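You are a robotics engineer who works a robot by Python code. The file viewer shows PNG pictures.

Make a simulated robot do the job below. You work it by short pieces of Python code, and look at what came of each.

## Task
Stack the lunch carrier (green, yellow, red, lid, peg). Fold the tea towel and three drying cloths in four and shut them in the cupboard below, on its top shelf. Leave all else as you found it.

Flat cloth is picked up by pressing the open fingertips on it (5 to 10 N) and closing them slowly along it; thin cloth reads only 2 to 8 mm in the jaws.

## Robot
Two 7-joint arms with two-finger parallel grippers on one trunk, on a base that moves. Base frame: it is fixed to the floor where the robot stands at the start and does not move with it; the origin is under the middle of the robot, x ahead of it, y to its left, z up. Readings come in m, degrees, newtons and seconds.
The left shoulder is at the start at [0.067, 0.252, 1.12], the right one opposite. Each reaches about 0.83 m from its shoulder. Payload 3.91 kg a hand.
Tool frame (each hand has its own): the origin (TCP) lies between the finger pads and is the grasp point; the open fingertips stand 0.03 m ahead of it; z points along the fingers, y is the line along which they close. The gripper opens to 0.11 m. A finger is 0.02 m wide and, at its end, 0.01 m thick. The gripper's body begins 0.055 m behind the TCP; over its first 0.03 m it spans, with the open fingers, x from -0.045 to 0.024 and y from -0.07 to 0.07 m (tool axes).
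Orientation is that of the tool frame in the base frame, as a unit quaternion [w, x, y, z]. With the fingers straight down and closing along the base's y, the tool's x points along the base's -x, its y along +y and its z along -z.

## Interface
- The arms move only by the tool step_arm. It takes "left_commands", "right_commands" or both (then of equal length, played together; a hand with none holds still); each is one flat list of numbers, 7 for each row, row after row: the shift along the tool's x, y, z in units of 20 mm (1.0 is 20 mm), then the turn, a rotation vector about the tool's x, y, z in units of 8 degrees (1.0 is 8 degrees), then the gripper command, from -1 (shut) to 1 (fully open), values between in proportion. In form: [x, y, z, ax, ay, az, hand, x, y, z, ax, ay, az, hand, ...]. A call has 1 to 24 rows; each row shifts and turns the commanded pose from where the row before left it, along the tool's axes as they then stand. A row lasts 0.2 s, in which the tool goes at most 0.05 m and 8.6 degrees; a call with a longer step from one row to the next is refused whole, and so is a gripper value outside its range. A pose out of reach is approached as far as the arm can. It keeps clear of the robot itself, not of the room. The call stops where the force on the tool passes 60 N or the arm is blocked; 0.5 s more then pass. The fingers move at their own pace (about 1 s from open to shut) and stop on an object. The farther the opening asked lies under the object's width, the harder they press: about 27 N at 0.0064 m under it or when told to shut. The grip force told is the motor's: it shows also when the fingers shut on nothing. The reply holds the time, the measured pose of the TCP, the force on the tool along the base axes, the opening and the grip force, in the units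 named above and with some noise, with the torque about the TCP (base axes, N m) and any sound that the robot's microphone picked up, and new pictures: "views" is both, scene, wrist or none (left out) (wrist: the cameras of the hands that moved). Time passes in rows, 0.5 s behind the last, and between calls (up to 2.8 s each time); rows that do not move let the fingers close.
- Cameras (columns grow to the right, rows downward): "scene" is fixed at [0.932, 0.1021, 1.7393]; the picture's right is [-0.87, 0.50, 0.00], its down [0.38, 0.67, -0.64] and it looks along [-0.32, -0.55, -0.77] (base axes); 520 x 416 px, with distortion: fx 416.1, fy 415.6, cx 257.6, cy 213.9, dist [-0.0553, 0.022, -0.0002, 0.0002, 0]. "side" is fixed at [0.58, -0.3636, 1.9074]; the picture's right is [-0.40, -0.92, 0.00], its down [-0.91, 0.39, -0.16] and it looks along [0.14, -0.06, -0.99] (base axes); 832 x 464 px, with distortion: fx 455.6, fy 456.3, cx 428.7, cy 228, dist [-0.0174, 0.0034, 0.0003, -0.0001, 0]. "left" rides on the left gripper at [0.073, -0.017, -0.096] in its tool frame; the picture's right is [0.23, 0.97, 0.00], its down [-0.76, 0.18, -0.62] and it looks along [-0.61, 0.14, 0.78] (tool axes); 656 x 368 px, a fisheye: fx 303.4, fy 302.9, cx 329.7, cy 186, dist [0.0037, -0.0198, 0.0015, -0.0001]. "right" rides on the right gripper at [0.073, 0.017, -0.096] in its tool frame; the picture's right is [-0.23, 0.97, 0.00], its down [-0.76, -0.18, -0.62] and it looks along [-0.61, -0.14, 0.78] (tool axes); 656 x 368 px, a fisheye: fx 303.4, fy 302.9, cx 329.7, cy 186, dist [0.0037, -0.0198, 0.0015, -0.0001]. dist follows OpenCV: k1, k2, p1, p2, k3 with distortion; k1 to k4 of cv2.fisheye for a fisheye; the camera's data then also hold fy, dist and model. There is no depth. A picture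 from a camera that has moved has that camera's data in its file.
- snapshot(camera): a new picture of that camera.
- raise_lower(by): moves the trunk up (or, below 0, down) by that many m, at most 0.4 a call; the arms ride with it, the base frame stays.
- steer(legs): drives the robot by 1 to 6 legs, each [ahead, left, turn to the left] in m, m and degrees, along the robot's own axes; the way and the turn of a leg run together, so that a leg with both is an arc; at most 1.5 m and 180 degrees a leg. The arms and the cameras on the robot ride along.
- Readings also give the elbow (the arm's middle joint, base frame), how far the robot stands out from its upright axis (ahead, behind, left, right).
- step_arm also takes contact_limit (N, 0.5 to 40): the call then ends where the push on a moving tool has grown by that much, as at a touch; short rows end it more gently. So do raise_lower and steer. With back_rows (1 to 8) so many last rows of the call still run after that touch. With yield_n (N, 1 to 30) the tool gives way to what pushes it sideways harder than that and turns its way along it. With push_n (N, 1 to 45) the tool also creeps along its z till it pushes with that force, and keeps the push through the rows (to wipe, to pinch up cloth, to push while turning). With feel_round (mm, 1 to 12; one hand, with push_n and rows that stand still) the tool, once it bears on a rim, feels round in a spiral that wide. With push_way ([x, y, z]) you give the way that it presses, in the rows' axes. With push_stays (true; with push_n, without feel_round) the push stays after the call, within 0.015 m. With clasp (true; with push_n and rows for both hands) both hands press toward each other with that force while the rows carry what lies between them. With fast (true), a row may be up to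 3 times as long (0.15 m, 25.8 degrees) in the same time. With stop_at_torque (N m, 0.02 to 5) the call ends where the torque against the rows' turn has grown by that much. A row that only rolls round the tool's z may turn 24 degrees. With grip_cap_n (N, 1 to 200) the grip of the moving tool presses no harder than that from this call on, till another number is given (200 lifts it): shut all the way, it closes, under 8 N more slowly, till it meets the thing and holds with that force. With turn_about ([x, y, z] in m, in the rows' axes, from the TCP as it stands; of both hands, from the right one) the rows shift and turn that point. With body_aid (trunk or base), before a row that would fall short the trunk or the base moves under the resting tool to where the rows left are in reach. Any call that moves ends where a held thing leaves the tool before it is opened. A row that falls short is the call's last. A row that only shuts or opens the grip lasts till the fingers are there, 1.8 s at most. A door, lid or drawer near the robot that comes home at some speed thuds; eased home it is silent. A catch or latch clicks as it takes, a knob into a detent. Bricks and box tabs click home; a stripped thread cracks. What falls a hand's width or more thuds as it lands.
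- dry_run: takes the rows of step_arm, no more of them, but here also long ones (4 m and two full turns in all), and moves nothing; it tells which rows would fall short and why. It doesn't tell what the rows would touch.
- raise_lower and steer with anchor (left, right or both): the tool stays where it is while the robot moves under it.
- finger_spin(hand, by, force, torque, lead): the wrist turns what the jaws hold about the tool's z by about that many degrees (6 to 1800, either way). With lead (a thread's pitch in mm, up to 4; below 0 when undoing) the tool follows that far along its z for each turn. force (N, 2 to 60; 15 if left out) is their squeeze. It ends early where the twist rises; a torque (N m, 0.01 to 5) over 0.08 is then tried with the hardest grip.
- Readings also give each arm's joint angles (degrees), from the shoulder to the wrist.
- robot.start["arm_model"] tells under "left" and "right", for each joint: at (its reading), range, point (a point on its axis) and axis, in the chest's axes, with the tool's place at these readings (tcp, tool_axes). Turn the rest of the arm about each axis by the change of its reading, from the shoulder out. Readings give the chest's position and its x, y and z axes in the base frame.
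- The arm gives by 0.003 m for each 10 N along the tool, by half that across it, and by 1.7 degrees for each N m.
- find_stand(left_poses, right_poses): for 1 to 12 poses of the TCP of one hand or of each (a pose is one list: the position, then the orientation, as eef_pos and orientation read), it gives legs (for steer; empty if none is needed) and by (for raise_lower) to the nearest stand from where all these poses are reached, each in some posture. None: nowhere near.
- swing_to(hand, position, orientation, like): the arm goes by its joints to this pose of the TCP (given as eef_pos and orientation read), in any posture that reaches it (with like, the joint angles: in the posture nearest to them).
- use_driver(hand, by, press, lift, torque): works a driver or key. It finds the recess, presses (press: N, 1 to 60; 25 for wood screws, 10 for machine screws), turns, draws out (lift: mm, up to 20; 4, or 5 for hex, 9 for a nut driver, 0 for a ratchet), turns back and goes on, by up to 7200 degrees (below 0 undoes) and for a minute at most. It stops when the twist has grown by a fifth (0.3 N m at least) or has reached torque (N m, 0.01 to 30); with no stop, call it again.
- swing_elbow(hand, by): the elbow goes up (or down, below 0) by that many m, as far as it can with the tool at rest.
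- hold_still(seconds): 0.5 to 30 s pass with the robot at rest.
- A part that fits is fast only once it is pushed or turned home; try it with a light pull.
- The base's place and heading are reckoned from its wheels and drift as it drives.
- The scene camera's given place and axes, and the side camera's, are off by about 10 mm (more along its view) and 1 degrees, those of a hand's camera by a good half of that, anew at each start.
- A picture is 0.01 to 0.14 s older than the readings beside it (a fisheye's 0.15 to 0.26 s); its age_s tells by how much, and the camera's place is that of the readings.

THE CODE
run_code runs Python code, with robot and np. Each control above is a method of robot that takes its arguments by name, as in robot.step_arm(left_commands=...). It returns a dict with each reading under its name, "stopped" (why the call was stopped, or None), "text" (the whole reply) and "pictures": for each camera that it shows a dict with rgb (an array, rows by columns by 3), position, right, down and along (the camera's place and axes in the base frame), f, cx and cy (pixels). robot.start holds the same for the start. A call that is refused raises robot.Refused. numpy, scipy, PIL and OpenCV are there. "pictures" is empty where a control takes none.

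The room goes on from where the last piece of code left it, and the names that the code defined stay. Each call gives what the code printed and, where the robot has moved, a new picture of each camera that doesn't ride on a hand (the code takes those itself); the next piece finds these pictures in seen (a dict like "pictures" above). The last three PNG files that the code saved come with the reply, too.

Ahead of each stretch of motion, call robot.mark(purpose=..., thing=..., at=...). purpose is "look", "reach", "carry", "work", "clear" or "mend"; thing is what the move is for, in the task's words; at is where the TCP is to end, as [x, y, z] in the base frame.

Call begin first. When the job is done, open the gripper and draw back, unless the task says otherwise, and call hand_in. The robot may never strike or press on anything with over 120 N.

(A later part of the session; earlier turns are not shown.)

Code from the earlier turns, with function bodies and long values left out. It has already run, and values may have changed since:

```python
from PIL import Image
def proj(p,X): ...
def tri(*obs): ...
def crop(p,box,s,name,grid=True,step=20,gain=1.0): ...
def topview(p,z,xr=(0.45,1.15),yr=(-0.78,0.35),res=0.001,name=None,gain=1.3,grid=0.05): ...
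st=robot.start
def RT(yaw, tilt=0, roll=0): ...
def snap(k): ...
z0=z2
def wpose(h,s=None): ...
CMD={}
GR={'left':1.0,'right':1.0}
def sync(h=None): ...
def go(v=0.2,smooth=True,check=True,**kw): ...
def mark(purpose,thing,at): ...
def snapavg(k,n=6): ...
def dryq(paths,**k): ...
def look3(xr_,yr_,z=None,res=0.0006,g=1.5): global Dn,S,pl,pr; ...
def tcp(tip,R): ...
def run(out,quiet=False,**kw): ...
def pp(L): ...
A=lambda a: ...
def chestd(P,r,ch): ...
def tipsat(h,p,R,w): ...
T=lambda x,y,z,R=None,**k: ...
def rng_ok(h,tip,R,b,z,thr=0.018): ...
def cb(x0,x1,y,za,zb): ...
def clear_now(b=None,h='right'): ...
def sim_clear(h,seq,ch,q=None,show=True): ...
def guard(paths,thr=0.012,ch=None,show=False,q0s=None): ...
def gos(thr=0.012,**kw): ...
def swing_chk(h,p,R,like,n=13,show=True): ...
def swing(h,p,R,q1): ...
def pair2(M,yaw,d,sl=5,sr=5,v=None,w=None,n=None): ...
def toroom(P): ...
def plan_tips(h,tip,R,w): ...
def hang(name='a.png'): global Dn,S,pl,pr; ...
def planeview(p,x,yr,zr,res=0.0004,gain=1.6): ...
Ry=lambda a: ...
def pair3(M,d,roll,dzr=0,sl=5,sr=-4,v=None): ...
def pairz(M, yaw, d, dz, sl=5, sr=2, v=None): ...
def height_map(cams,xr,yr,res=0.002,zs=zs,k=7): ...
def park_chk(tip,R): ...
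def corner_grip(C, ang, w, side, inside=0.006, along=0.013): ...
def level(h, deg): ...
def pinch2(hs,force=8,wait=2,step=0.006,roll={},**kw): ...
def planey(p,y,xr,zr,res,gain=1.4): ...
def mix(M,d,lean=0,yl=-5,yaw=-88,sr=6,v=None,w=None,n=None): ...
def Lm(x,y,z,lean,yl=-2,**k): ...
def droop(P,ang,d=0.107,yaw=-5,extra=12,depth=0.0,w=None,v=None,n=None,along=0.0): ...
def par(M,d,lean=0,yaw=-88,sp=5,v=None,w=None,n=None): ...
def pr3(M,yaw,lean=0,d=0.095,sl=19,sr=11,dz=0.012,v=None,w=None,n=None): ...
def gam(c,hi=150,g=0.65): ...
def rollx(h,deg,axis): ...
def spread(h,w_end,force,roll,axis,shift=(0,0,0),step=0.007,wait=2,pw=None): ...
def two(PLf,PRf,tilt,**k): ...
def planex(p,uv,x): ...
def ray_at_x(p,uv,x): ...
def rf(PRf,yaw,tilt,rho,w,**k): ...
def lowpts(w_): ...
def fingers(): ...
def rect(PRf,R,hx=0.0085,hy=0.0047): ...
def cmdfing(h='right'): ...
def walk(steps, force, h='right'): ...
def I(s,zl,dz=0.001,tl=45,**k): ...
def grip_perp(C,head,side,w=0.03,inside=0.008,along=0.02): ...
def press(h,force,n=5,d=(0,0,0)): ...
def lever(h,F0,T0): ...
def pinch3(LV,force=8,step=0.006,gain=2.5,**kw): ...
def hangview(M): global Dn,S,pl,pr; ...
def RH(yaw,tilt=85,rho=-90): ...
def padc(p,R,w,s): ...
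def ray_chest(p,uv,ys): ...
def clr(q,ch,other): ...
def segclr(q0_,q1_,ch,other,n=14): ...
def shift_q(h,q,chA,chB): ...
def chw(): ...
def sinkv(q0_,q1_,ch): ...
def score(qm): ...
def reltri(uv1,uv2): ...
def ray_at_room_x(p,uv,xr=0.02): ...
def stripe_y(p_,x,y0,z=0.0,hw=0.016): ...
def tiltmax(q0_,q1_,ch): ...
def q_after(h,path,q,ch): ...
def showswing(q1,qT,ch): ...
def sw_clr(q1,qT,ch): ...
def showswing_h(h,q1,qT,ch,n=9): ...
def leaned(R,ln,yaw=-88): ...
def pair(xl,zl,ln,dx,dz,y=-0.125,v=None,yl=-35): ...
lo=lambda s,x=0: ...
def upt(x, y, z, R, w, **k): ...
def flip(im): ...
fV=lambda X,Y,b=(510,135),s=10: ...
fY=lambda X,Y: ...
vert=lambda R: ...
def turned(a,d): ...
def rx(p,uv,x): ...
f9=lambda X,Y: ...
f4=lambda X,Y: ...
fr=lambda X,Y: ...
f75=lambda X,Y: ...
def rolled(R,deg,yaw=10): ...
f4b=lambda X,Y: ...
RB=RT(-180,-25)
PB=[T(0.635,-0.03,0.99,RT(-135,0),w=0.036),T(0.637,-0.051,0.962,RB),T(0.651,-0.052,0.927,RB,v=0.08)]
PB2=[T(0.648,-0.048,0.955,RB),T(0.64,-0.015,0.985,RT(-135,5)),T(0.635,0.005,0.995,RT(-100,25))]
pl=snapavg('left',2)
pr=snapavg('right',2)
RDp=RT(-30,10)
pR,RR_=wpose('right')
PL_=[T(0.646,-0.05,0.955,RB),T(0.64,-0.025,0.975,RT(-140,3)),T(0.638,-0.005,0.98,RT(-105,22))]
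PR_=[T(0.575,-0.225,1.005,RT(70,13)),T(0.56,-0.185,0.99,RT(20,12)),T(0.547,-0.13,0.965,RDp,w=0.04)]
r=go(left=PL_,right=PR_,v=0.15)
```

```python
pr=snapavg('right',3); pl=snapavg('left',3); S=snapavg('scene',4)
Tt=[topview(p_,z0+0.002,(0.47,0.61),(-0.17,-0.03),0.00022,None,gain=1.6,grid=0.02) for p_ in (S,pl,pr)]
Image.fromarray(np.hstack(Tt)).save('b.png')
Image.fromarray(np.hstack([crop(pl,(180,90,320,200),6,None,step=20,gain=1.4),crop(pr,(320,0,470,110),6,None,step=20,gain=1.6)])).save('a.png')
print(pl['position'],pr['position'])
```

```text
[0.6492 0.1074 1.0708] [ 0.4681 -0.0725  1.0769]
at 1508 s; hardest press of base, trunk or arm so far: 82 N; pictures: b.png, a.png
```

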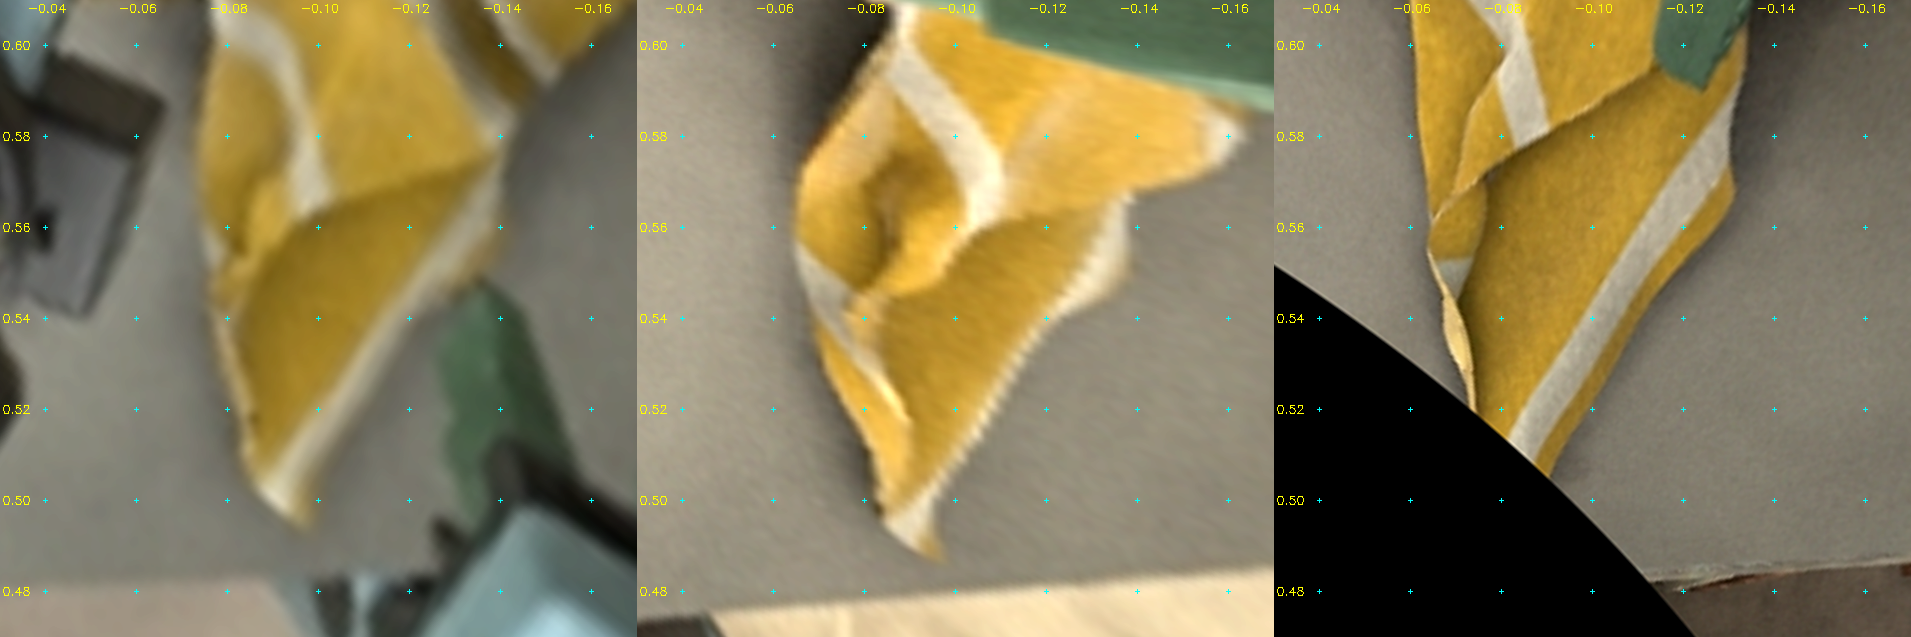

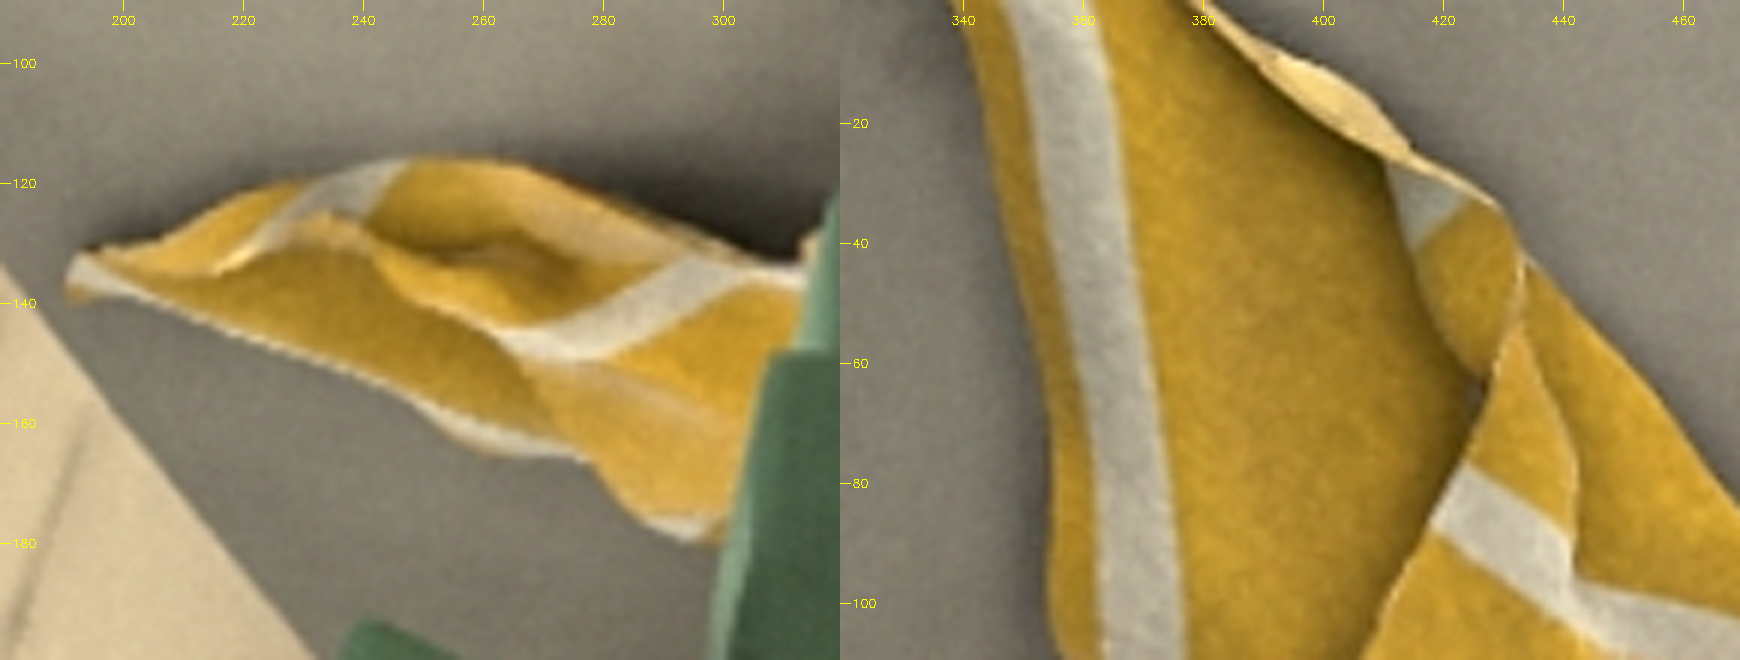

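```python
RDp=RT(-20,8)
mark('mend','yellow drying cloth',tcp((0.527,-0.076,0.912),RDp))
PR_=[T(0.529,-0.08,0.945,RDp,w=0.032),T(0.527,-0.076,0.9185,RDp,v=0.08)]
print(guard({'right':PR_},0.02,ch=chw()))
r=go(right=PR_,v=0.12); assert not r['stopped']
F0=np.array(st['right_ft_force']); T0=np.array(st['right_torque'])
r=run({'right':[(*CMD['right'],GR['right'])]*7},push_n=7)
LV={'right':lever('right',F0,T0)}
pr=snap('right'); c1=crop(pr,(200,0,500,200),3,None,step=50,gain=1.5)
r=pinch3(LV,7,step=0.006); sync('right')
pr=snap('right'); Image.fromarray(np.hstack([c1,crop(pr,(200,0,500,200),3,None,step=50,gain=1.5)])).save('a.png')
```

```text
(np.float64(0.08282336903892343), 'right1counter13')
right pos [ 0.5243 -0.0741  0.9483] z [ 0.13 -0.05 -0.99] y [ 0.34  0.94 -0.  ] w 0.0321 gf 0.1 F [-0.3, -1.3, -0.8] T [0.17, -0.05, 0.04] q [ 113    0 -106  105   84  -78  130] elbow [0.5642, -0.3329, 1.2272]
  > right joints allow a turn about the tool's z of: [40.0, -300.0]
  > hardest press of base, trunk or arm so far: 82 N
  > stops so far: 2
right pos [ 0.5253 -0.0743  0.9436] z [ 0.12 -0.05 -0.99] y [ 0.35  0.94 -0.01] w 0.0321 gf 0.3 F [-0.4, -1.8, 7.7] T [0.03, -0.02, 0.05] q [ 113    0 -106  104   84  -78  130] elbow [0.565, -0.3319, 1.2229]
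  > left_mean force: [0.43, -0.91, -0.65]
  > right_mean force: [-0.63, -1.54, 4.9]
  > right joints allow a turn about the tool's z of: [40.0, -300.0]
  > hardest press of base, trunk or arm so far: 82 N
  > stops so far: 2
right dF [-0.1 -0.5  8.5] dT [-0.14  0.03  0.01] lever along +y -0.0147 of 0.0210 tip z 0.9139
right pos [ 0.525  -0.0738  0.9438] z [ 0.13 -0.05 -0.99] y [ 0.34  0.94 -0.01] w 0.0027 gf 27.3 F [0.0, -2.0, 6.8] T [0.14, -0.05, 0.04] q [ 113    0 -106  104   84  -78  130] elbow [0.564, -0.331, 1.2241]
  > left_mean force: [0.43, -0.92, -0.66]
  > right_mean force: [-0.6, -2.39, 7.08]
  > right joints allow a turn about the tool's z of: [40.0, -300.0]
  > hardest press of base, trunk or arm so far: 82 N
  > stops so far: 2
at 1514 s; hardest press of base, trunk or arm so far: 82 N; pictures: scene, side, a.png
```

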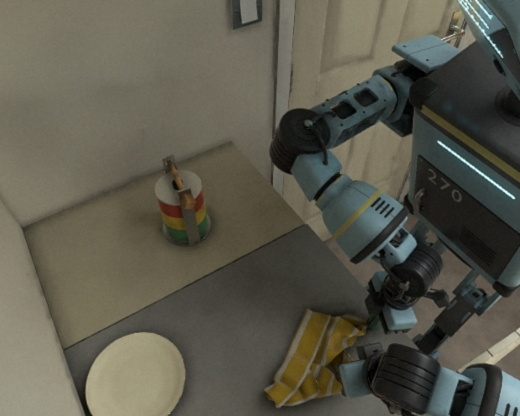

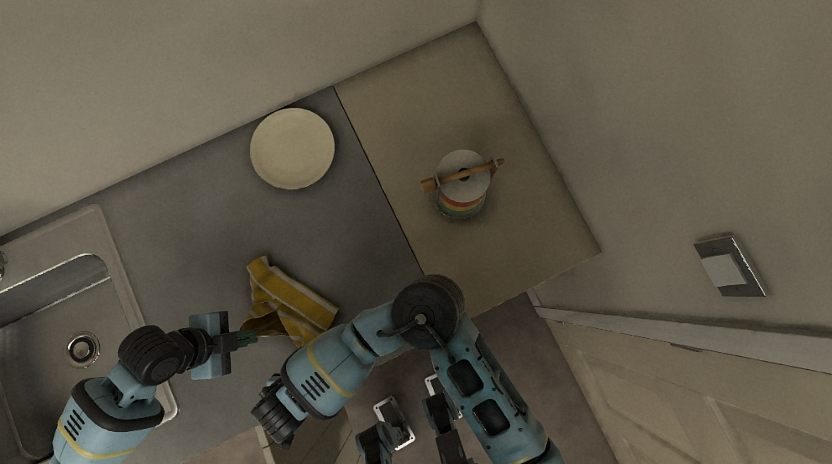

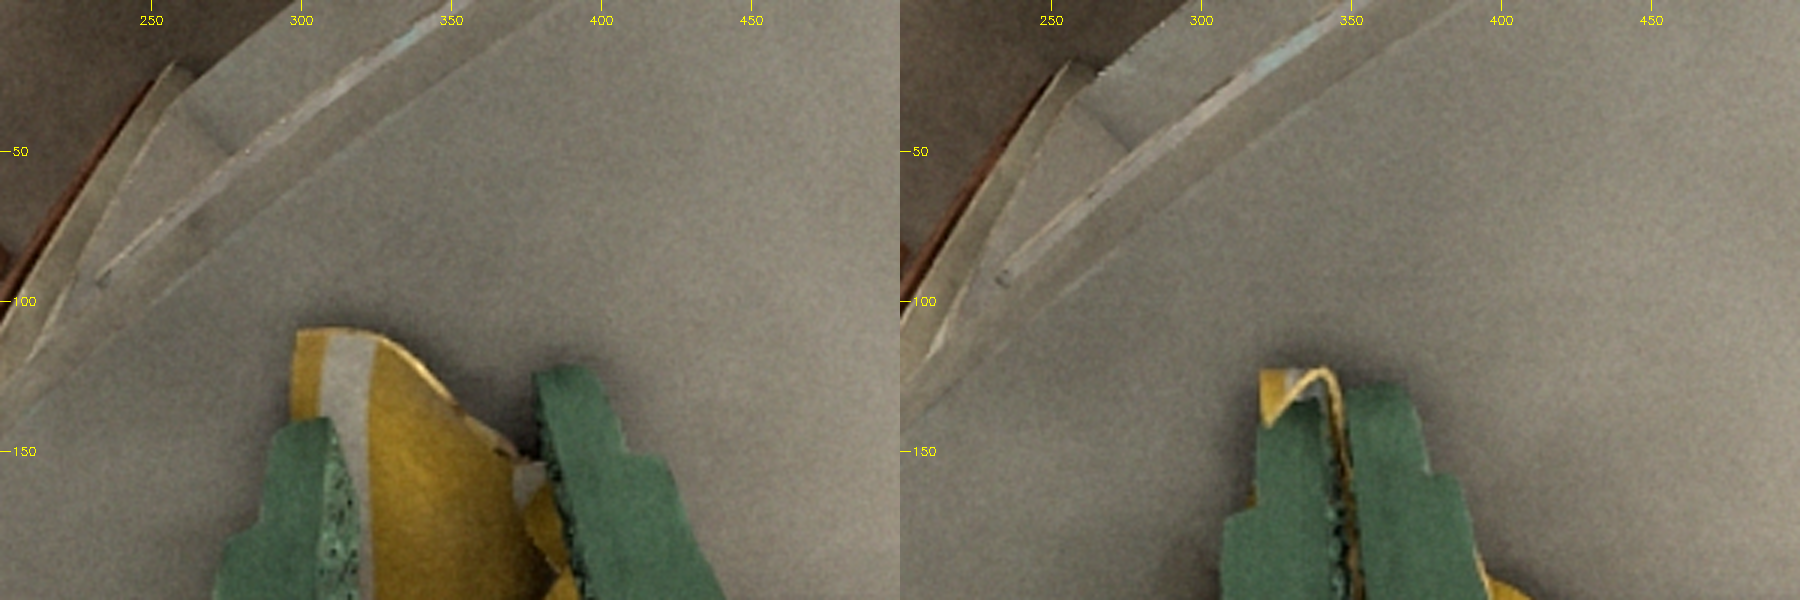

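```python
def pair2(x,z,ln,d,y=-0.11,yr=100,yl=-90,tl=25,tr=10,v=None,w=None,n=None,dx=0,dz=0):
    RL=leaned(RT(yl,tl),ln,-90); RR=leaned(RT(yr,tr),ln,-90)
    return T(x,y+d/2,z,RL,v=v,w=w,n=n),T(x+dx,y-d/2,z+dz,RR,v=v,w=w,n=n)
PH=dict(left=[T(0.635,0.0,1.01,RT(-100,24)),T(0.61,0.01,1.10,RT(-92,25))],right=[T(0.532,-0.10,0.97,RT(-5,8)),T(0.545,-0.18,1.08,RT(50,10))])
P2=pp([pair2(0.565,1.19,10,0.245,yr=85),pair2(0.53,1.235,16,0.262,yr=100)])
PH={h:PH[h]+P2[h] for h in PH}
print(guard(PH,0.025,ch=chw(),show=True)); t_=dryq(PH); print(t_); assert 'every row' in t_
mark('mend','yellow drying cloth',(0.52,-0.11,1.26))
r=go(v=0.2,**PH); assert not r['stopped']
pr=snap('right'); pl=snap('left'); S1=snapavg('scene',2)
Image.fromarray(np.vstack([crop(pr,(0,0,656,300),2,None,step=50,gain=1.3),crop(pl,(0,0,656,300),2,None,step=50,gain=1.3)])).save('a.png')
crop(S1,(280,150,510,400),4,'b.png',gain=1.7);
```

```text
left 0 [0.637 0.012 1.037] min 0.150 counter12 [102  43 -81 102 104 -79 -47] elbow [0.45 0.32 1.18] err 0.000
   left 1 [0.61  0.023 1.127] min 0.192 counter12 [110  47 -76 108 110 -83 -34] elbow [0.43 0.34 1.22] err 0.000
   left 2 [0.56  0.025 1.217] min 0.249 door0 [120  52 -69 119 112 -85 -24] elbow [0.4  0.36 1.26] err 0.000
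   left 3 [0.523 0.034 1.261] min 0.249 door0 [125  55 -64 124 116 -87 -21] elbow [0.38 0.37 1.28] err 0.000
   right 0 [ 0.528 -0.1    1.   ] min 0.107 counter13 [ 119    6 -102  112   88  -79  115] elbow [ 0.57 -0.39  1.26] err 0.000
   right 1 [ 0.542 -0.184  1.11 ] min 0.147 carrier4 [126  29 -90 123  99 -82  50] elbow [ 0.54 -0.52  1.3 ] err 0.000
   right 2 [ 0.559 -0.238  1.219] min 0.101 frame4 [133  38 -79 120 109 -92   4] elbow [ 0.51 -0.57  1.33] err 0.000
   right 3 [ 0.523 -0.246  1.264] min 0.096 frame4 [138  38 -73 123 114 -96  -7] elbow [ 0.49 -0.57  1.35] err 0.000
(np.float64(0.0964569557238433), 'right3frame4')
every row is in reach
left pos [0.5236 0.0329 1.2613] z [ 0.25 -0.42 -0.87] y [ 0.96 -0.    0.28] w 0.002 gf 12.9 F [0.7, -1.3, -0.1] T [0.14, 0.11, 0.03] q [125  55 -64 124 115 -87 -20] elbow [0.3751, 0.385, 1.2789]
right pos [ 0.5235 -0.2475  1.2603] z [ 0.24  0.18 -0.95] y [-0.95 -0.17 -0.27] w 0.0027 gf 27.3 F [-1.3, -0.8, -1.4] T [0.15, -0.19, -0.02] q [137  38 -73 123 114 -96  -7] elbow [0.4899, -0.554, 1.3481]
  > left joints allow a turn about the tool's z of: [160.0, -200.0]
  > right joints allow a turn about the tool's z of: [190.0, -170.0]
  > hardest press of base, trunk or arm so far: 82 N
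  > stops so far: 2
at 1519 s; hardest press of base, trunk or arm so far: 82 N; pictures: scene, side, a.png, b.png
```

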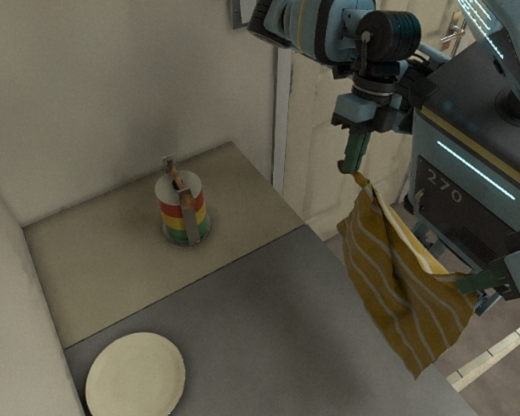

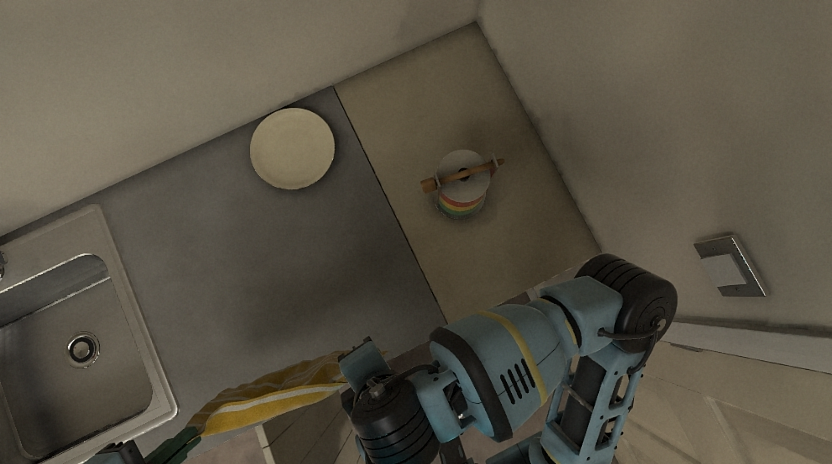

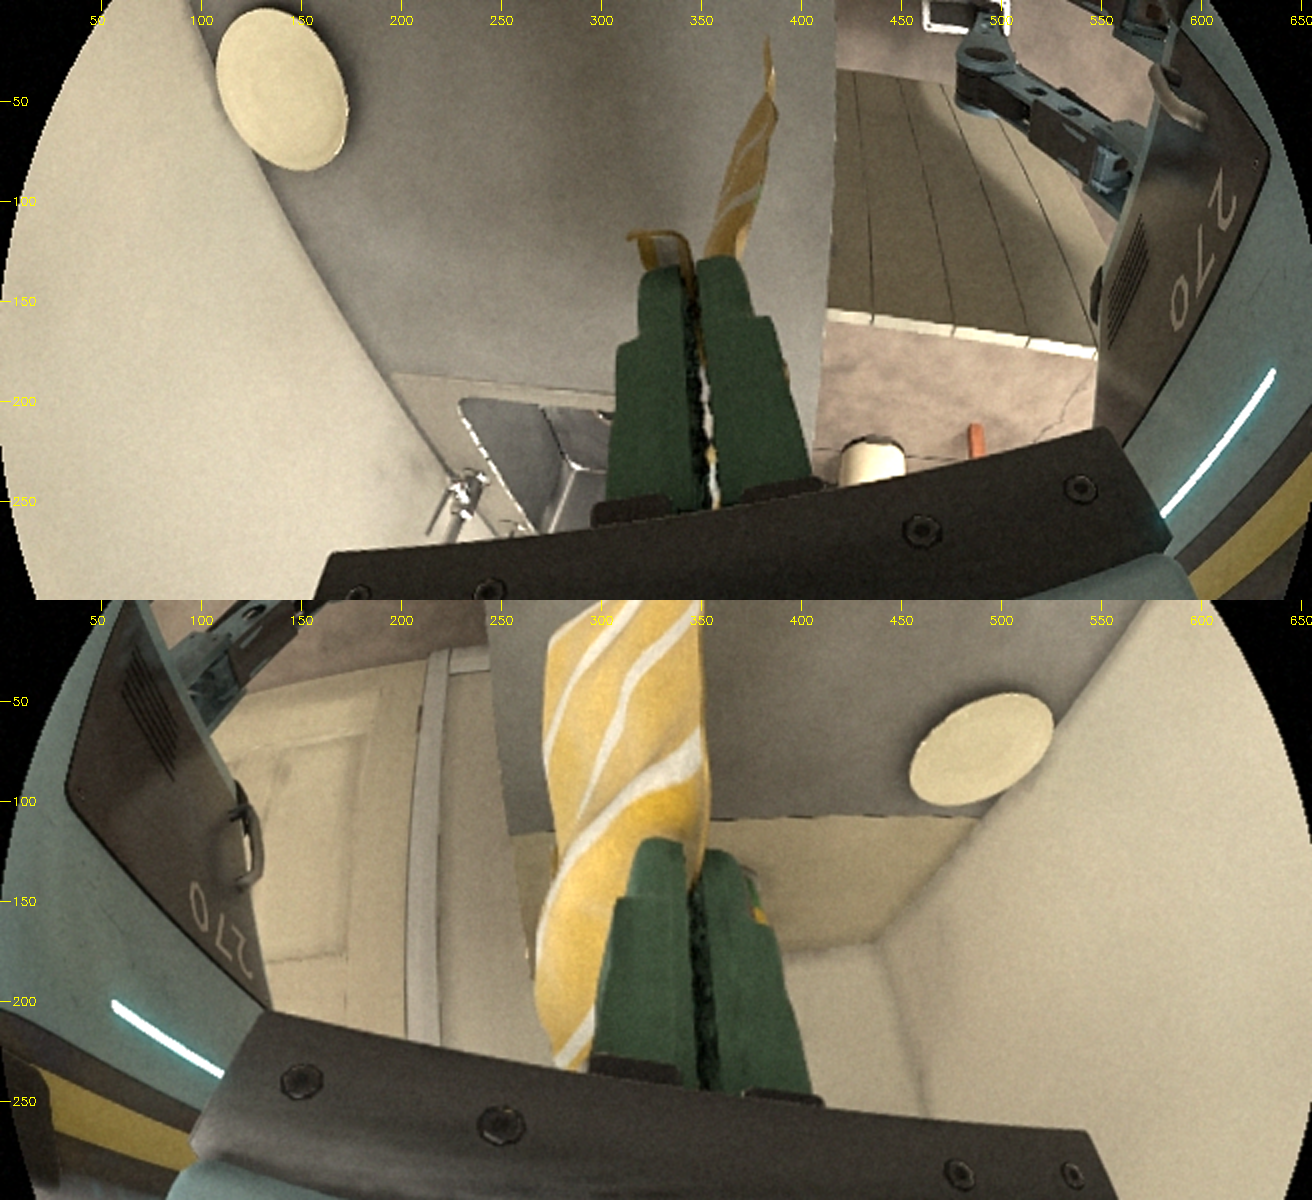

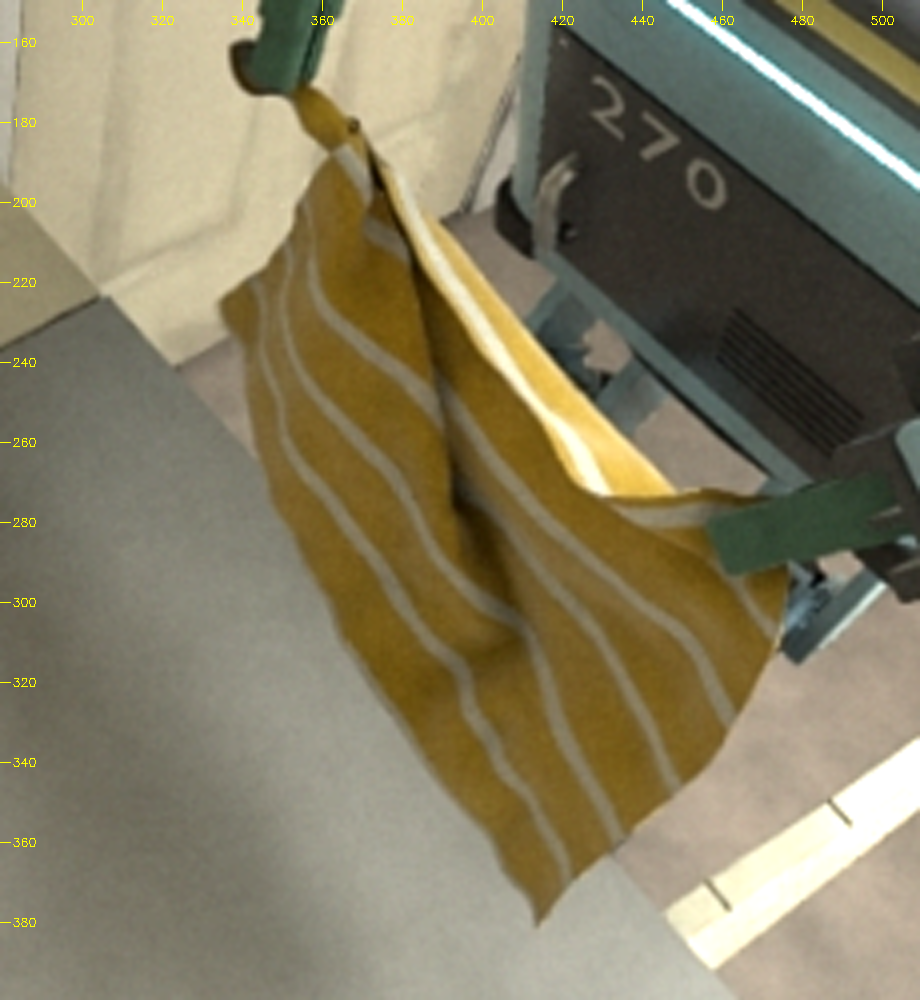

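```python
S1=snapavg('scene',8); Dn=snapavg('side',6); pl=snapavg('left',3)
Image.fromarray(np.hstack([crop(S1,(325,145,415,245),9,None,gain=1.7),crop(Dn,(270,310,370,410),9,None,gain=2.0)])).save('b.png')
crop(Dn,(150,300,400,464),6,'a.png',gain=2.0);
```

```text
at 1522 s; hardest press of base, trunk or arm so far: 82 N; pictures: b.png, a.png
```

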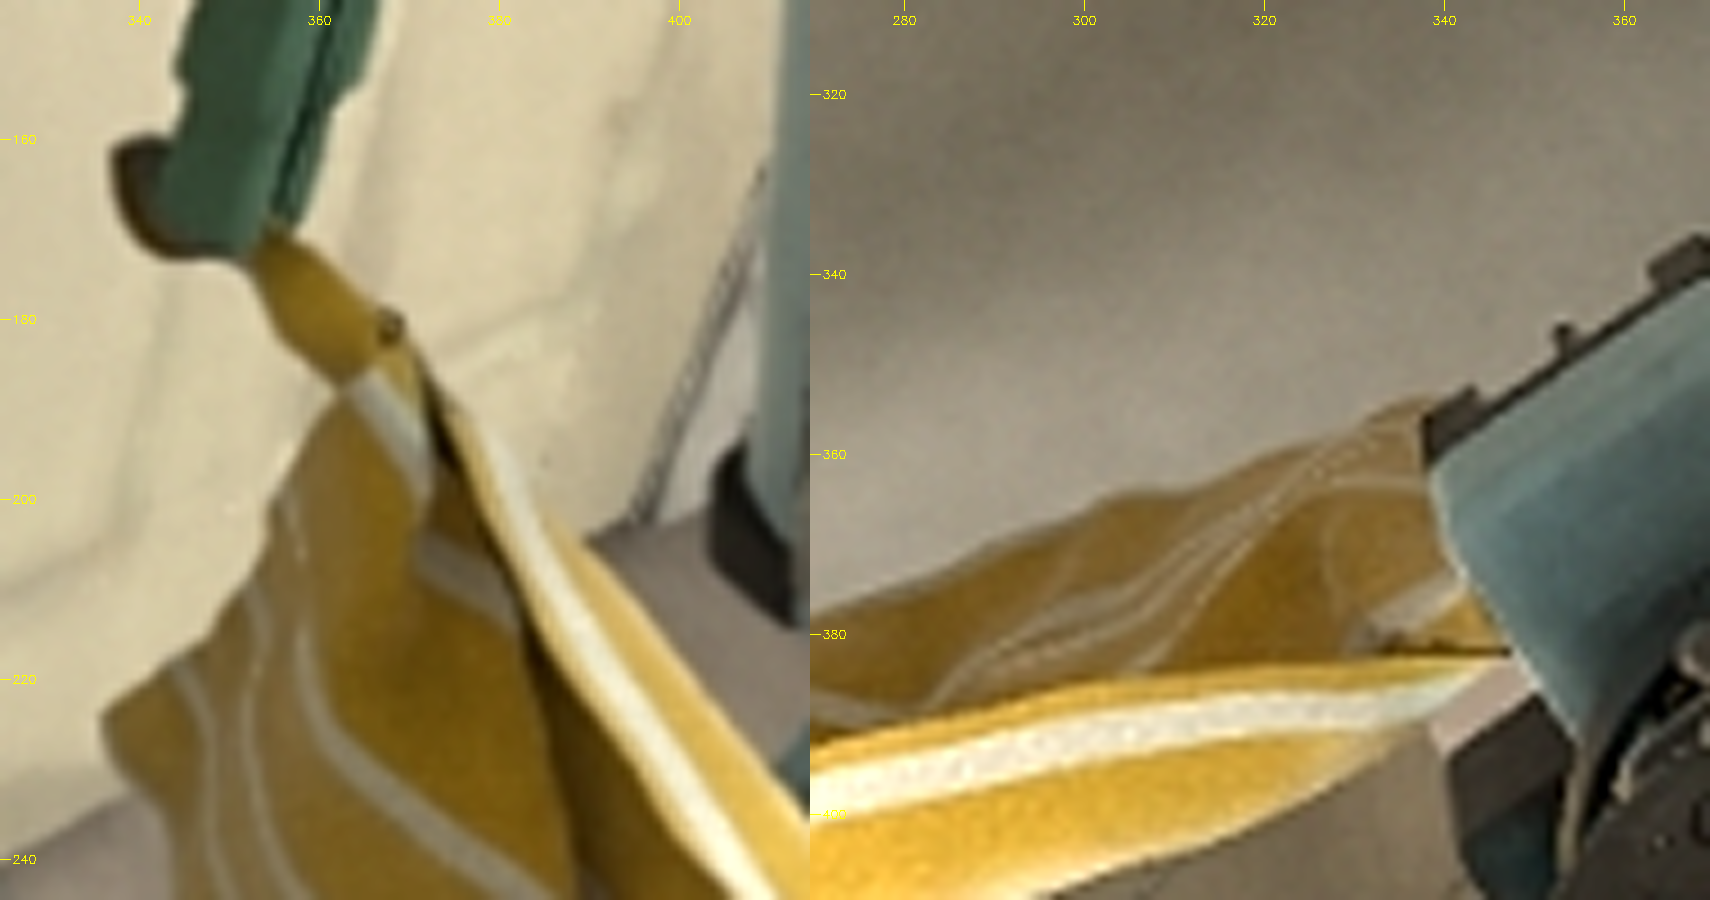

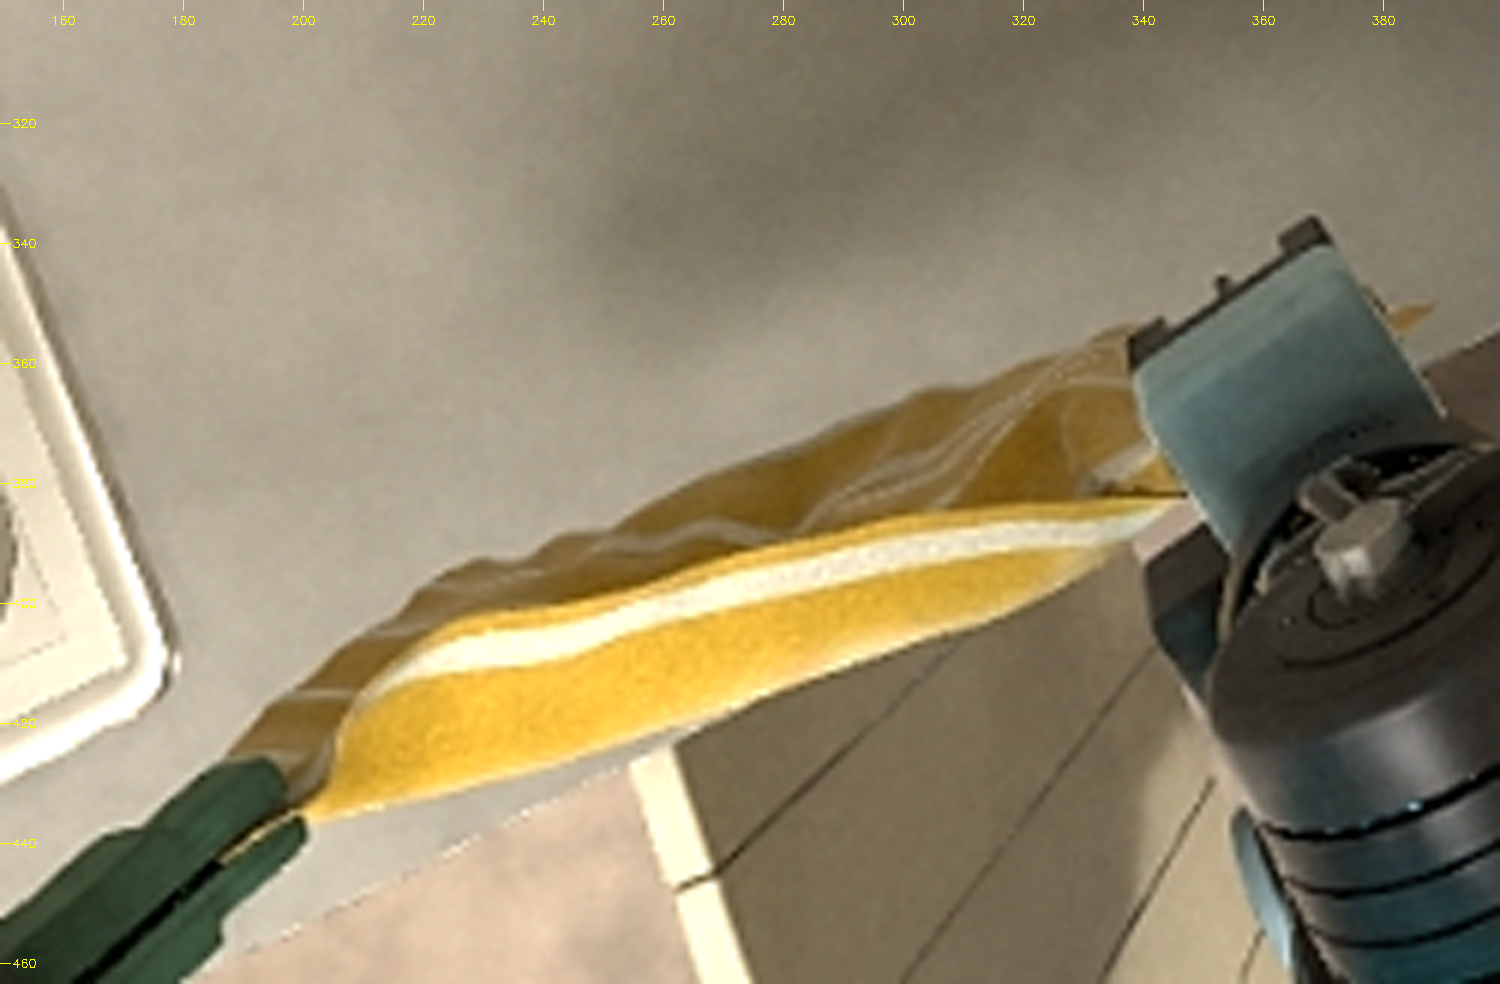

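```python
print(tri((S1,(335.5,225)),(Dn,(389,351))))
print(rx(S1,(414,381),0.53),rx(S1,(335.5,225),0.53))
for h in('left','right'):
    p,R=wpose(h); tip=p+0.03*R[:,2]; print(h,tip.round(4),proj(S1,tip),proj(Dn,tip))
PH=pp([pair2(0.51,1.225,13,0.285,yr=118,tr=8),pair2(0.465,1.17,6,0.29,yr=135,tr=4),pair2(0.455,1.09,-4,0.29,yr=145,tr=0),pair2(0.46,1.02,-12,0.29,yr=150,tr=0),pair2(0.53,0.975,-18,0.29,yr=150,tr=0),pair2(0.65,0.945,-18,0.29,yr=150,tr=0),pair2(0.765,0.926,-12,0.29,yr=150,tr=0,v=0.12)])
print(guard(PH,None,ch=chw(),show=True)); t_=dryq(PH); print(t_)
```

```text
(array([ 0.5156, -0.2628,  1.0487]), [0.0007, 0.0007])
[0.53  0.045 0.905] [ 0.53  -0.25   1.072]
left [0.5311 0.0203 1.2351] [471.5658 287.7602] [187.0396 440.2057]
right [ 0.5307 -0.2423  1.2317] [351.3265 170.7322] [361.6274 362.165 ]
   left 0 [0.504 0.045 1.251] min 0.248 door0 [124  58 -63 127 119 -88 -20] elbow [0.36 0.38 1.27] err 0.000
   left 1 [0.462 0.048 1.197] min 0.248 door0 [120  64 -65 136 121 -84 -17] elbow [0.34 0.39 1.25] err 0.000
   left 2 [0.457 0.048 1.117] min 0.243 counter12 [109  66 -72 139 116 -80 -19] elbow [0.34 0.4  1.22] err 0.000
   left 3 [0.466 0.048 1.047] min 0.167 counter13 [101  64 -79 134 111 -77 -23] elbow [0.35 0.39 1.19] err 0.000
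   left 4 [0.538 0.048 1.001] min 0.115 counter13 [ 97  54 -83 115 111 -80 -33] elbow [0.39 0.36 1.17] err 0.000
   left 5 [0.658 0.048 0.971] min 0.085 counter13 [ 97  39 -84  83 111 -85 -48] elbow [0.46 0.3  1.15] err 0.000
   left 6 [0.771 0.048 0.953] min 0.073 counter13 [ 98  20 -83  45 108 -87 -69] elbow [0.51 0.21 1.15] err 0.000
   right 0 [ 0.505 -0.256  1.254] min 0.096 frame4 [ 135   38  -71  123  118 -100  -22] elbow [ 0.5  -0.57  1.34] err 0.000
   right 1 [ 0.463 -0.256  1.2  ] min 0.102 frame4 [130  36 -72 132 120 -98 -29] elbow [ 0.51 -0.56  1.32] err 0.000
   right 2 [ 0.457 -0.255  1.12 ] min 0.115 frame4 [119  35 -78 136 113 -95 -38] elbow [ 0.53 -0.55  1.27] err 0.000
   right 3 [ 0.466 -0.255  1.049] min 0.115 frame4 [109  37 -84 133 106 -92 -48] elbow [ 0.54 -0.56  1.21] err 0.000
   right 4 [ 0.539 -0.255  1.004] min 0.090 carrier7 [103  36 -88 116 104 -93 -65] elbow [ 0.54 -0.56  1.18] err 0.000
   right 5 [ 0.659 -0.255  0.974] min 0.046 carrier7 [102  28 -89  87 100 -96 -86] elbow [ 0.55 -0.52  1.17] err 0.000
   right 6 [ 0.771 -0.255  0.955] min 0.038 peg7 [ 102   16  -90   55   94  -94 -106] elbow [ 0.57 -0.44  1.17] err 0.000
(np.float64(0.03800422105581011), 'right6peg7')
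every row is in reach
at 1522 s; hardest press of base, trunk or arm so far: 82 N; pictures: scene, side
```

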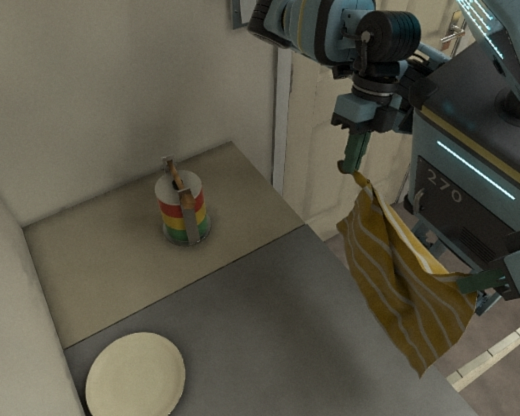

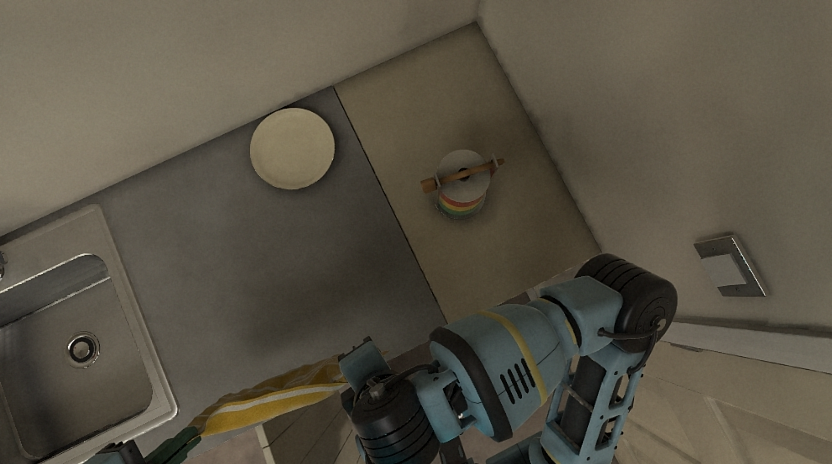

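```python
PH=pp([pair2(0.51,1.232,13,0.285,y=-0.105,yr=130,tr=6,dz=-0.025)])
print(guard(PH,0.025,ch=chw()))
mark('mend','yellow drying cloth',(0.505,-0.105,1.25))
r=go(v=0.12,contact_limit=5,**PH)
pr=snap('right'); pl=snap('left'); S1=snapavg('scene',3)
Image.fromarray(np.vstack([crop(pr,(0,0,656,300),2,None,step=50,gain=1.3),crop(pl,(0,0,656,300),2,None,step=50,gain=1.3)])).save('a.png')
crop(S1,(290,140,520,390),4,'b.png',gain=1.7);
```

```text
(np.float64(0.10229699546375917), 'right0frame4')
left pos [0.5047 0.0492 1.2582] z [ 0.21 -0.42 -0.88] y [ 0.97 -0.    0.23] w 0.002 gf 13.3 F [0.1, -2.5, -0.1] T [0.09, 0.06, 0.04] q [124  59 -63 126 119 -88 -21] elbow [0.358, 0.3971, 1.273]
right pos [ 0.5059 -0.2512  1.2329] z [ 0.16  0.08 -0.98] y [-0.75 -0.64 -0.17] w 0.0027 gf 27.3 F [-0.5, 0.2, -0.8] T [0.21, -0.11, -0.03] q [ 133   36  -72  125  116 -100  -32] elbow [0.5059, -0.541, 1.3319]
  > left joints allow a turn about the tool's z of: [160.0, -200.0]
  > right joints allow a turn about the tool's z of: [220.0, -140.0]
  > hardest press of base, trunk or arm so far: 82 N
  > stops so far: 2
at 1524 s; hardest press of base, trunk or arm so far: 82 N; pictures: scene, side, a.png, b.png
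```

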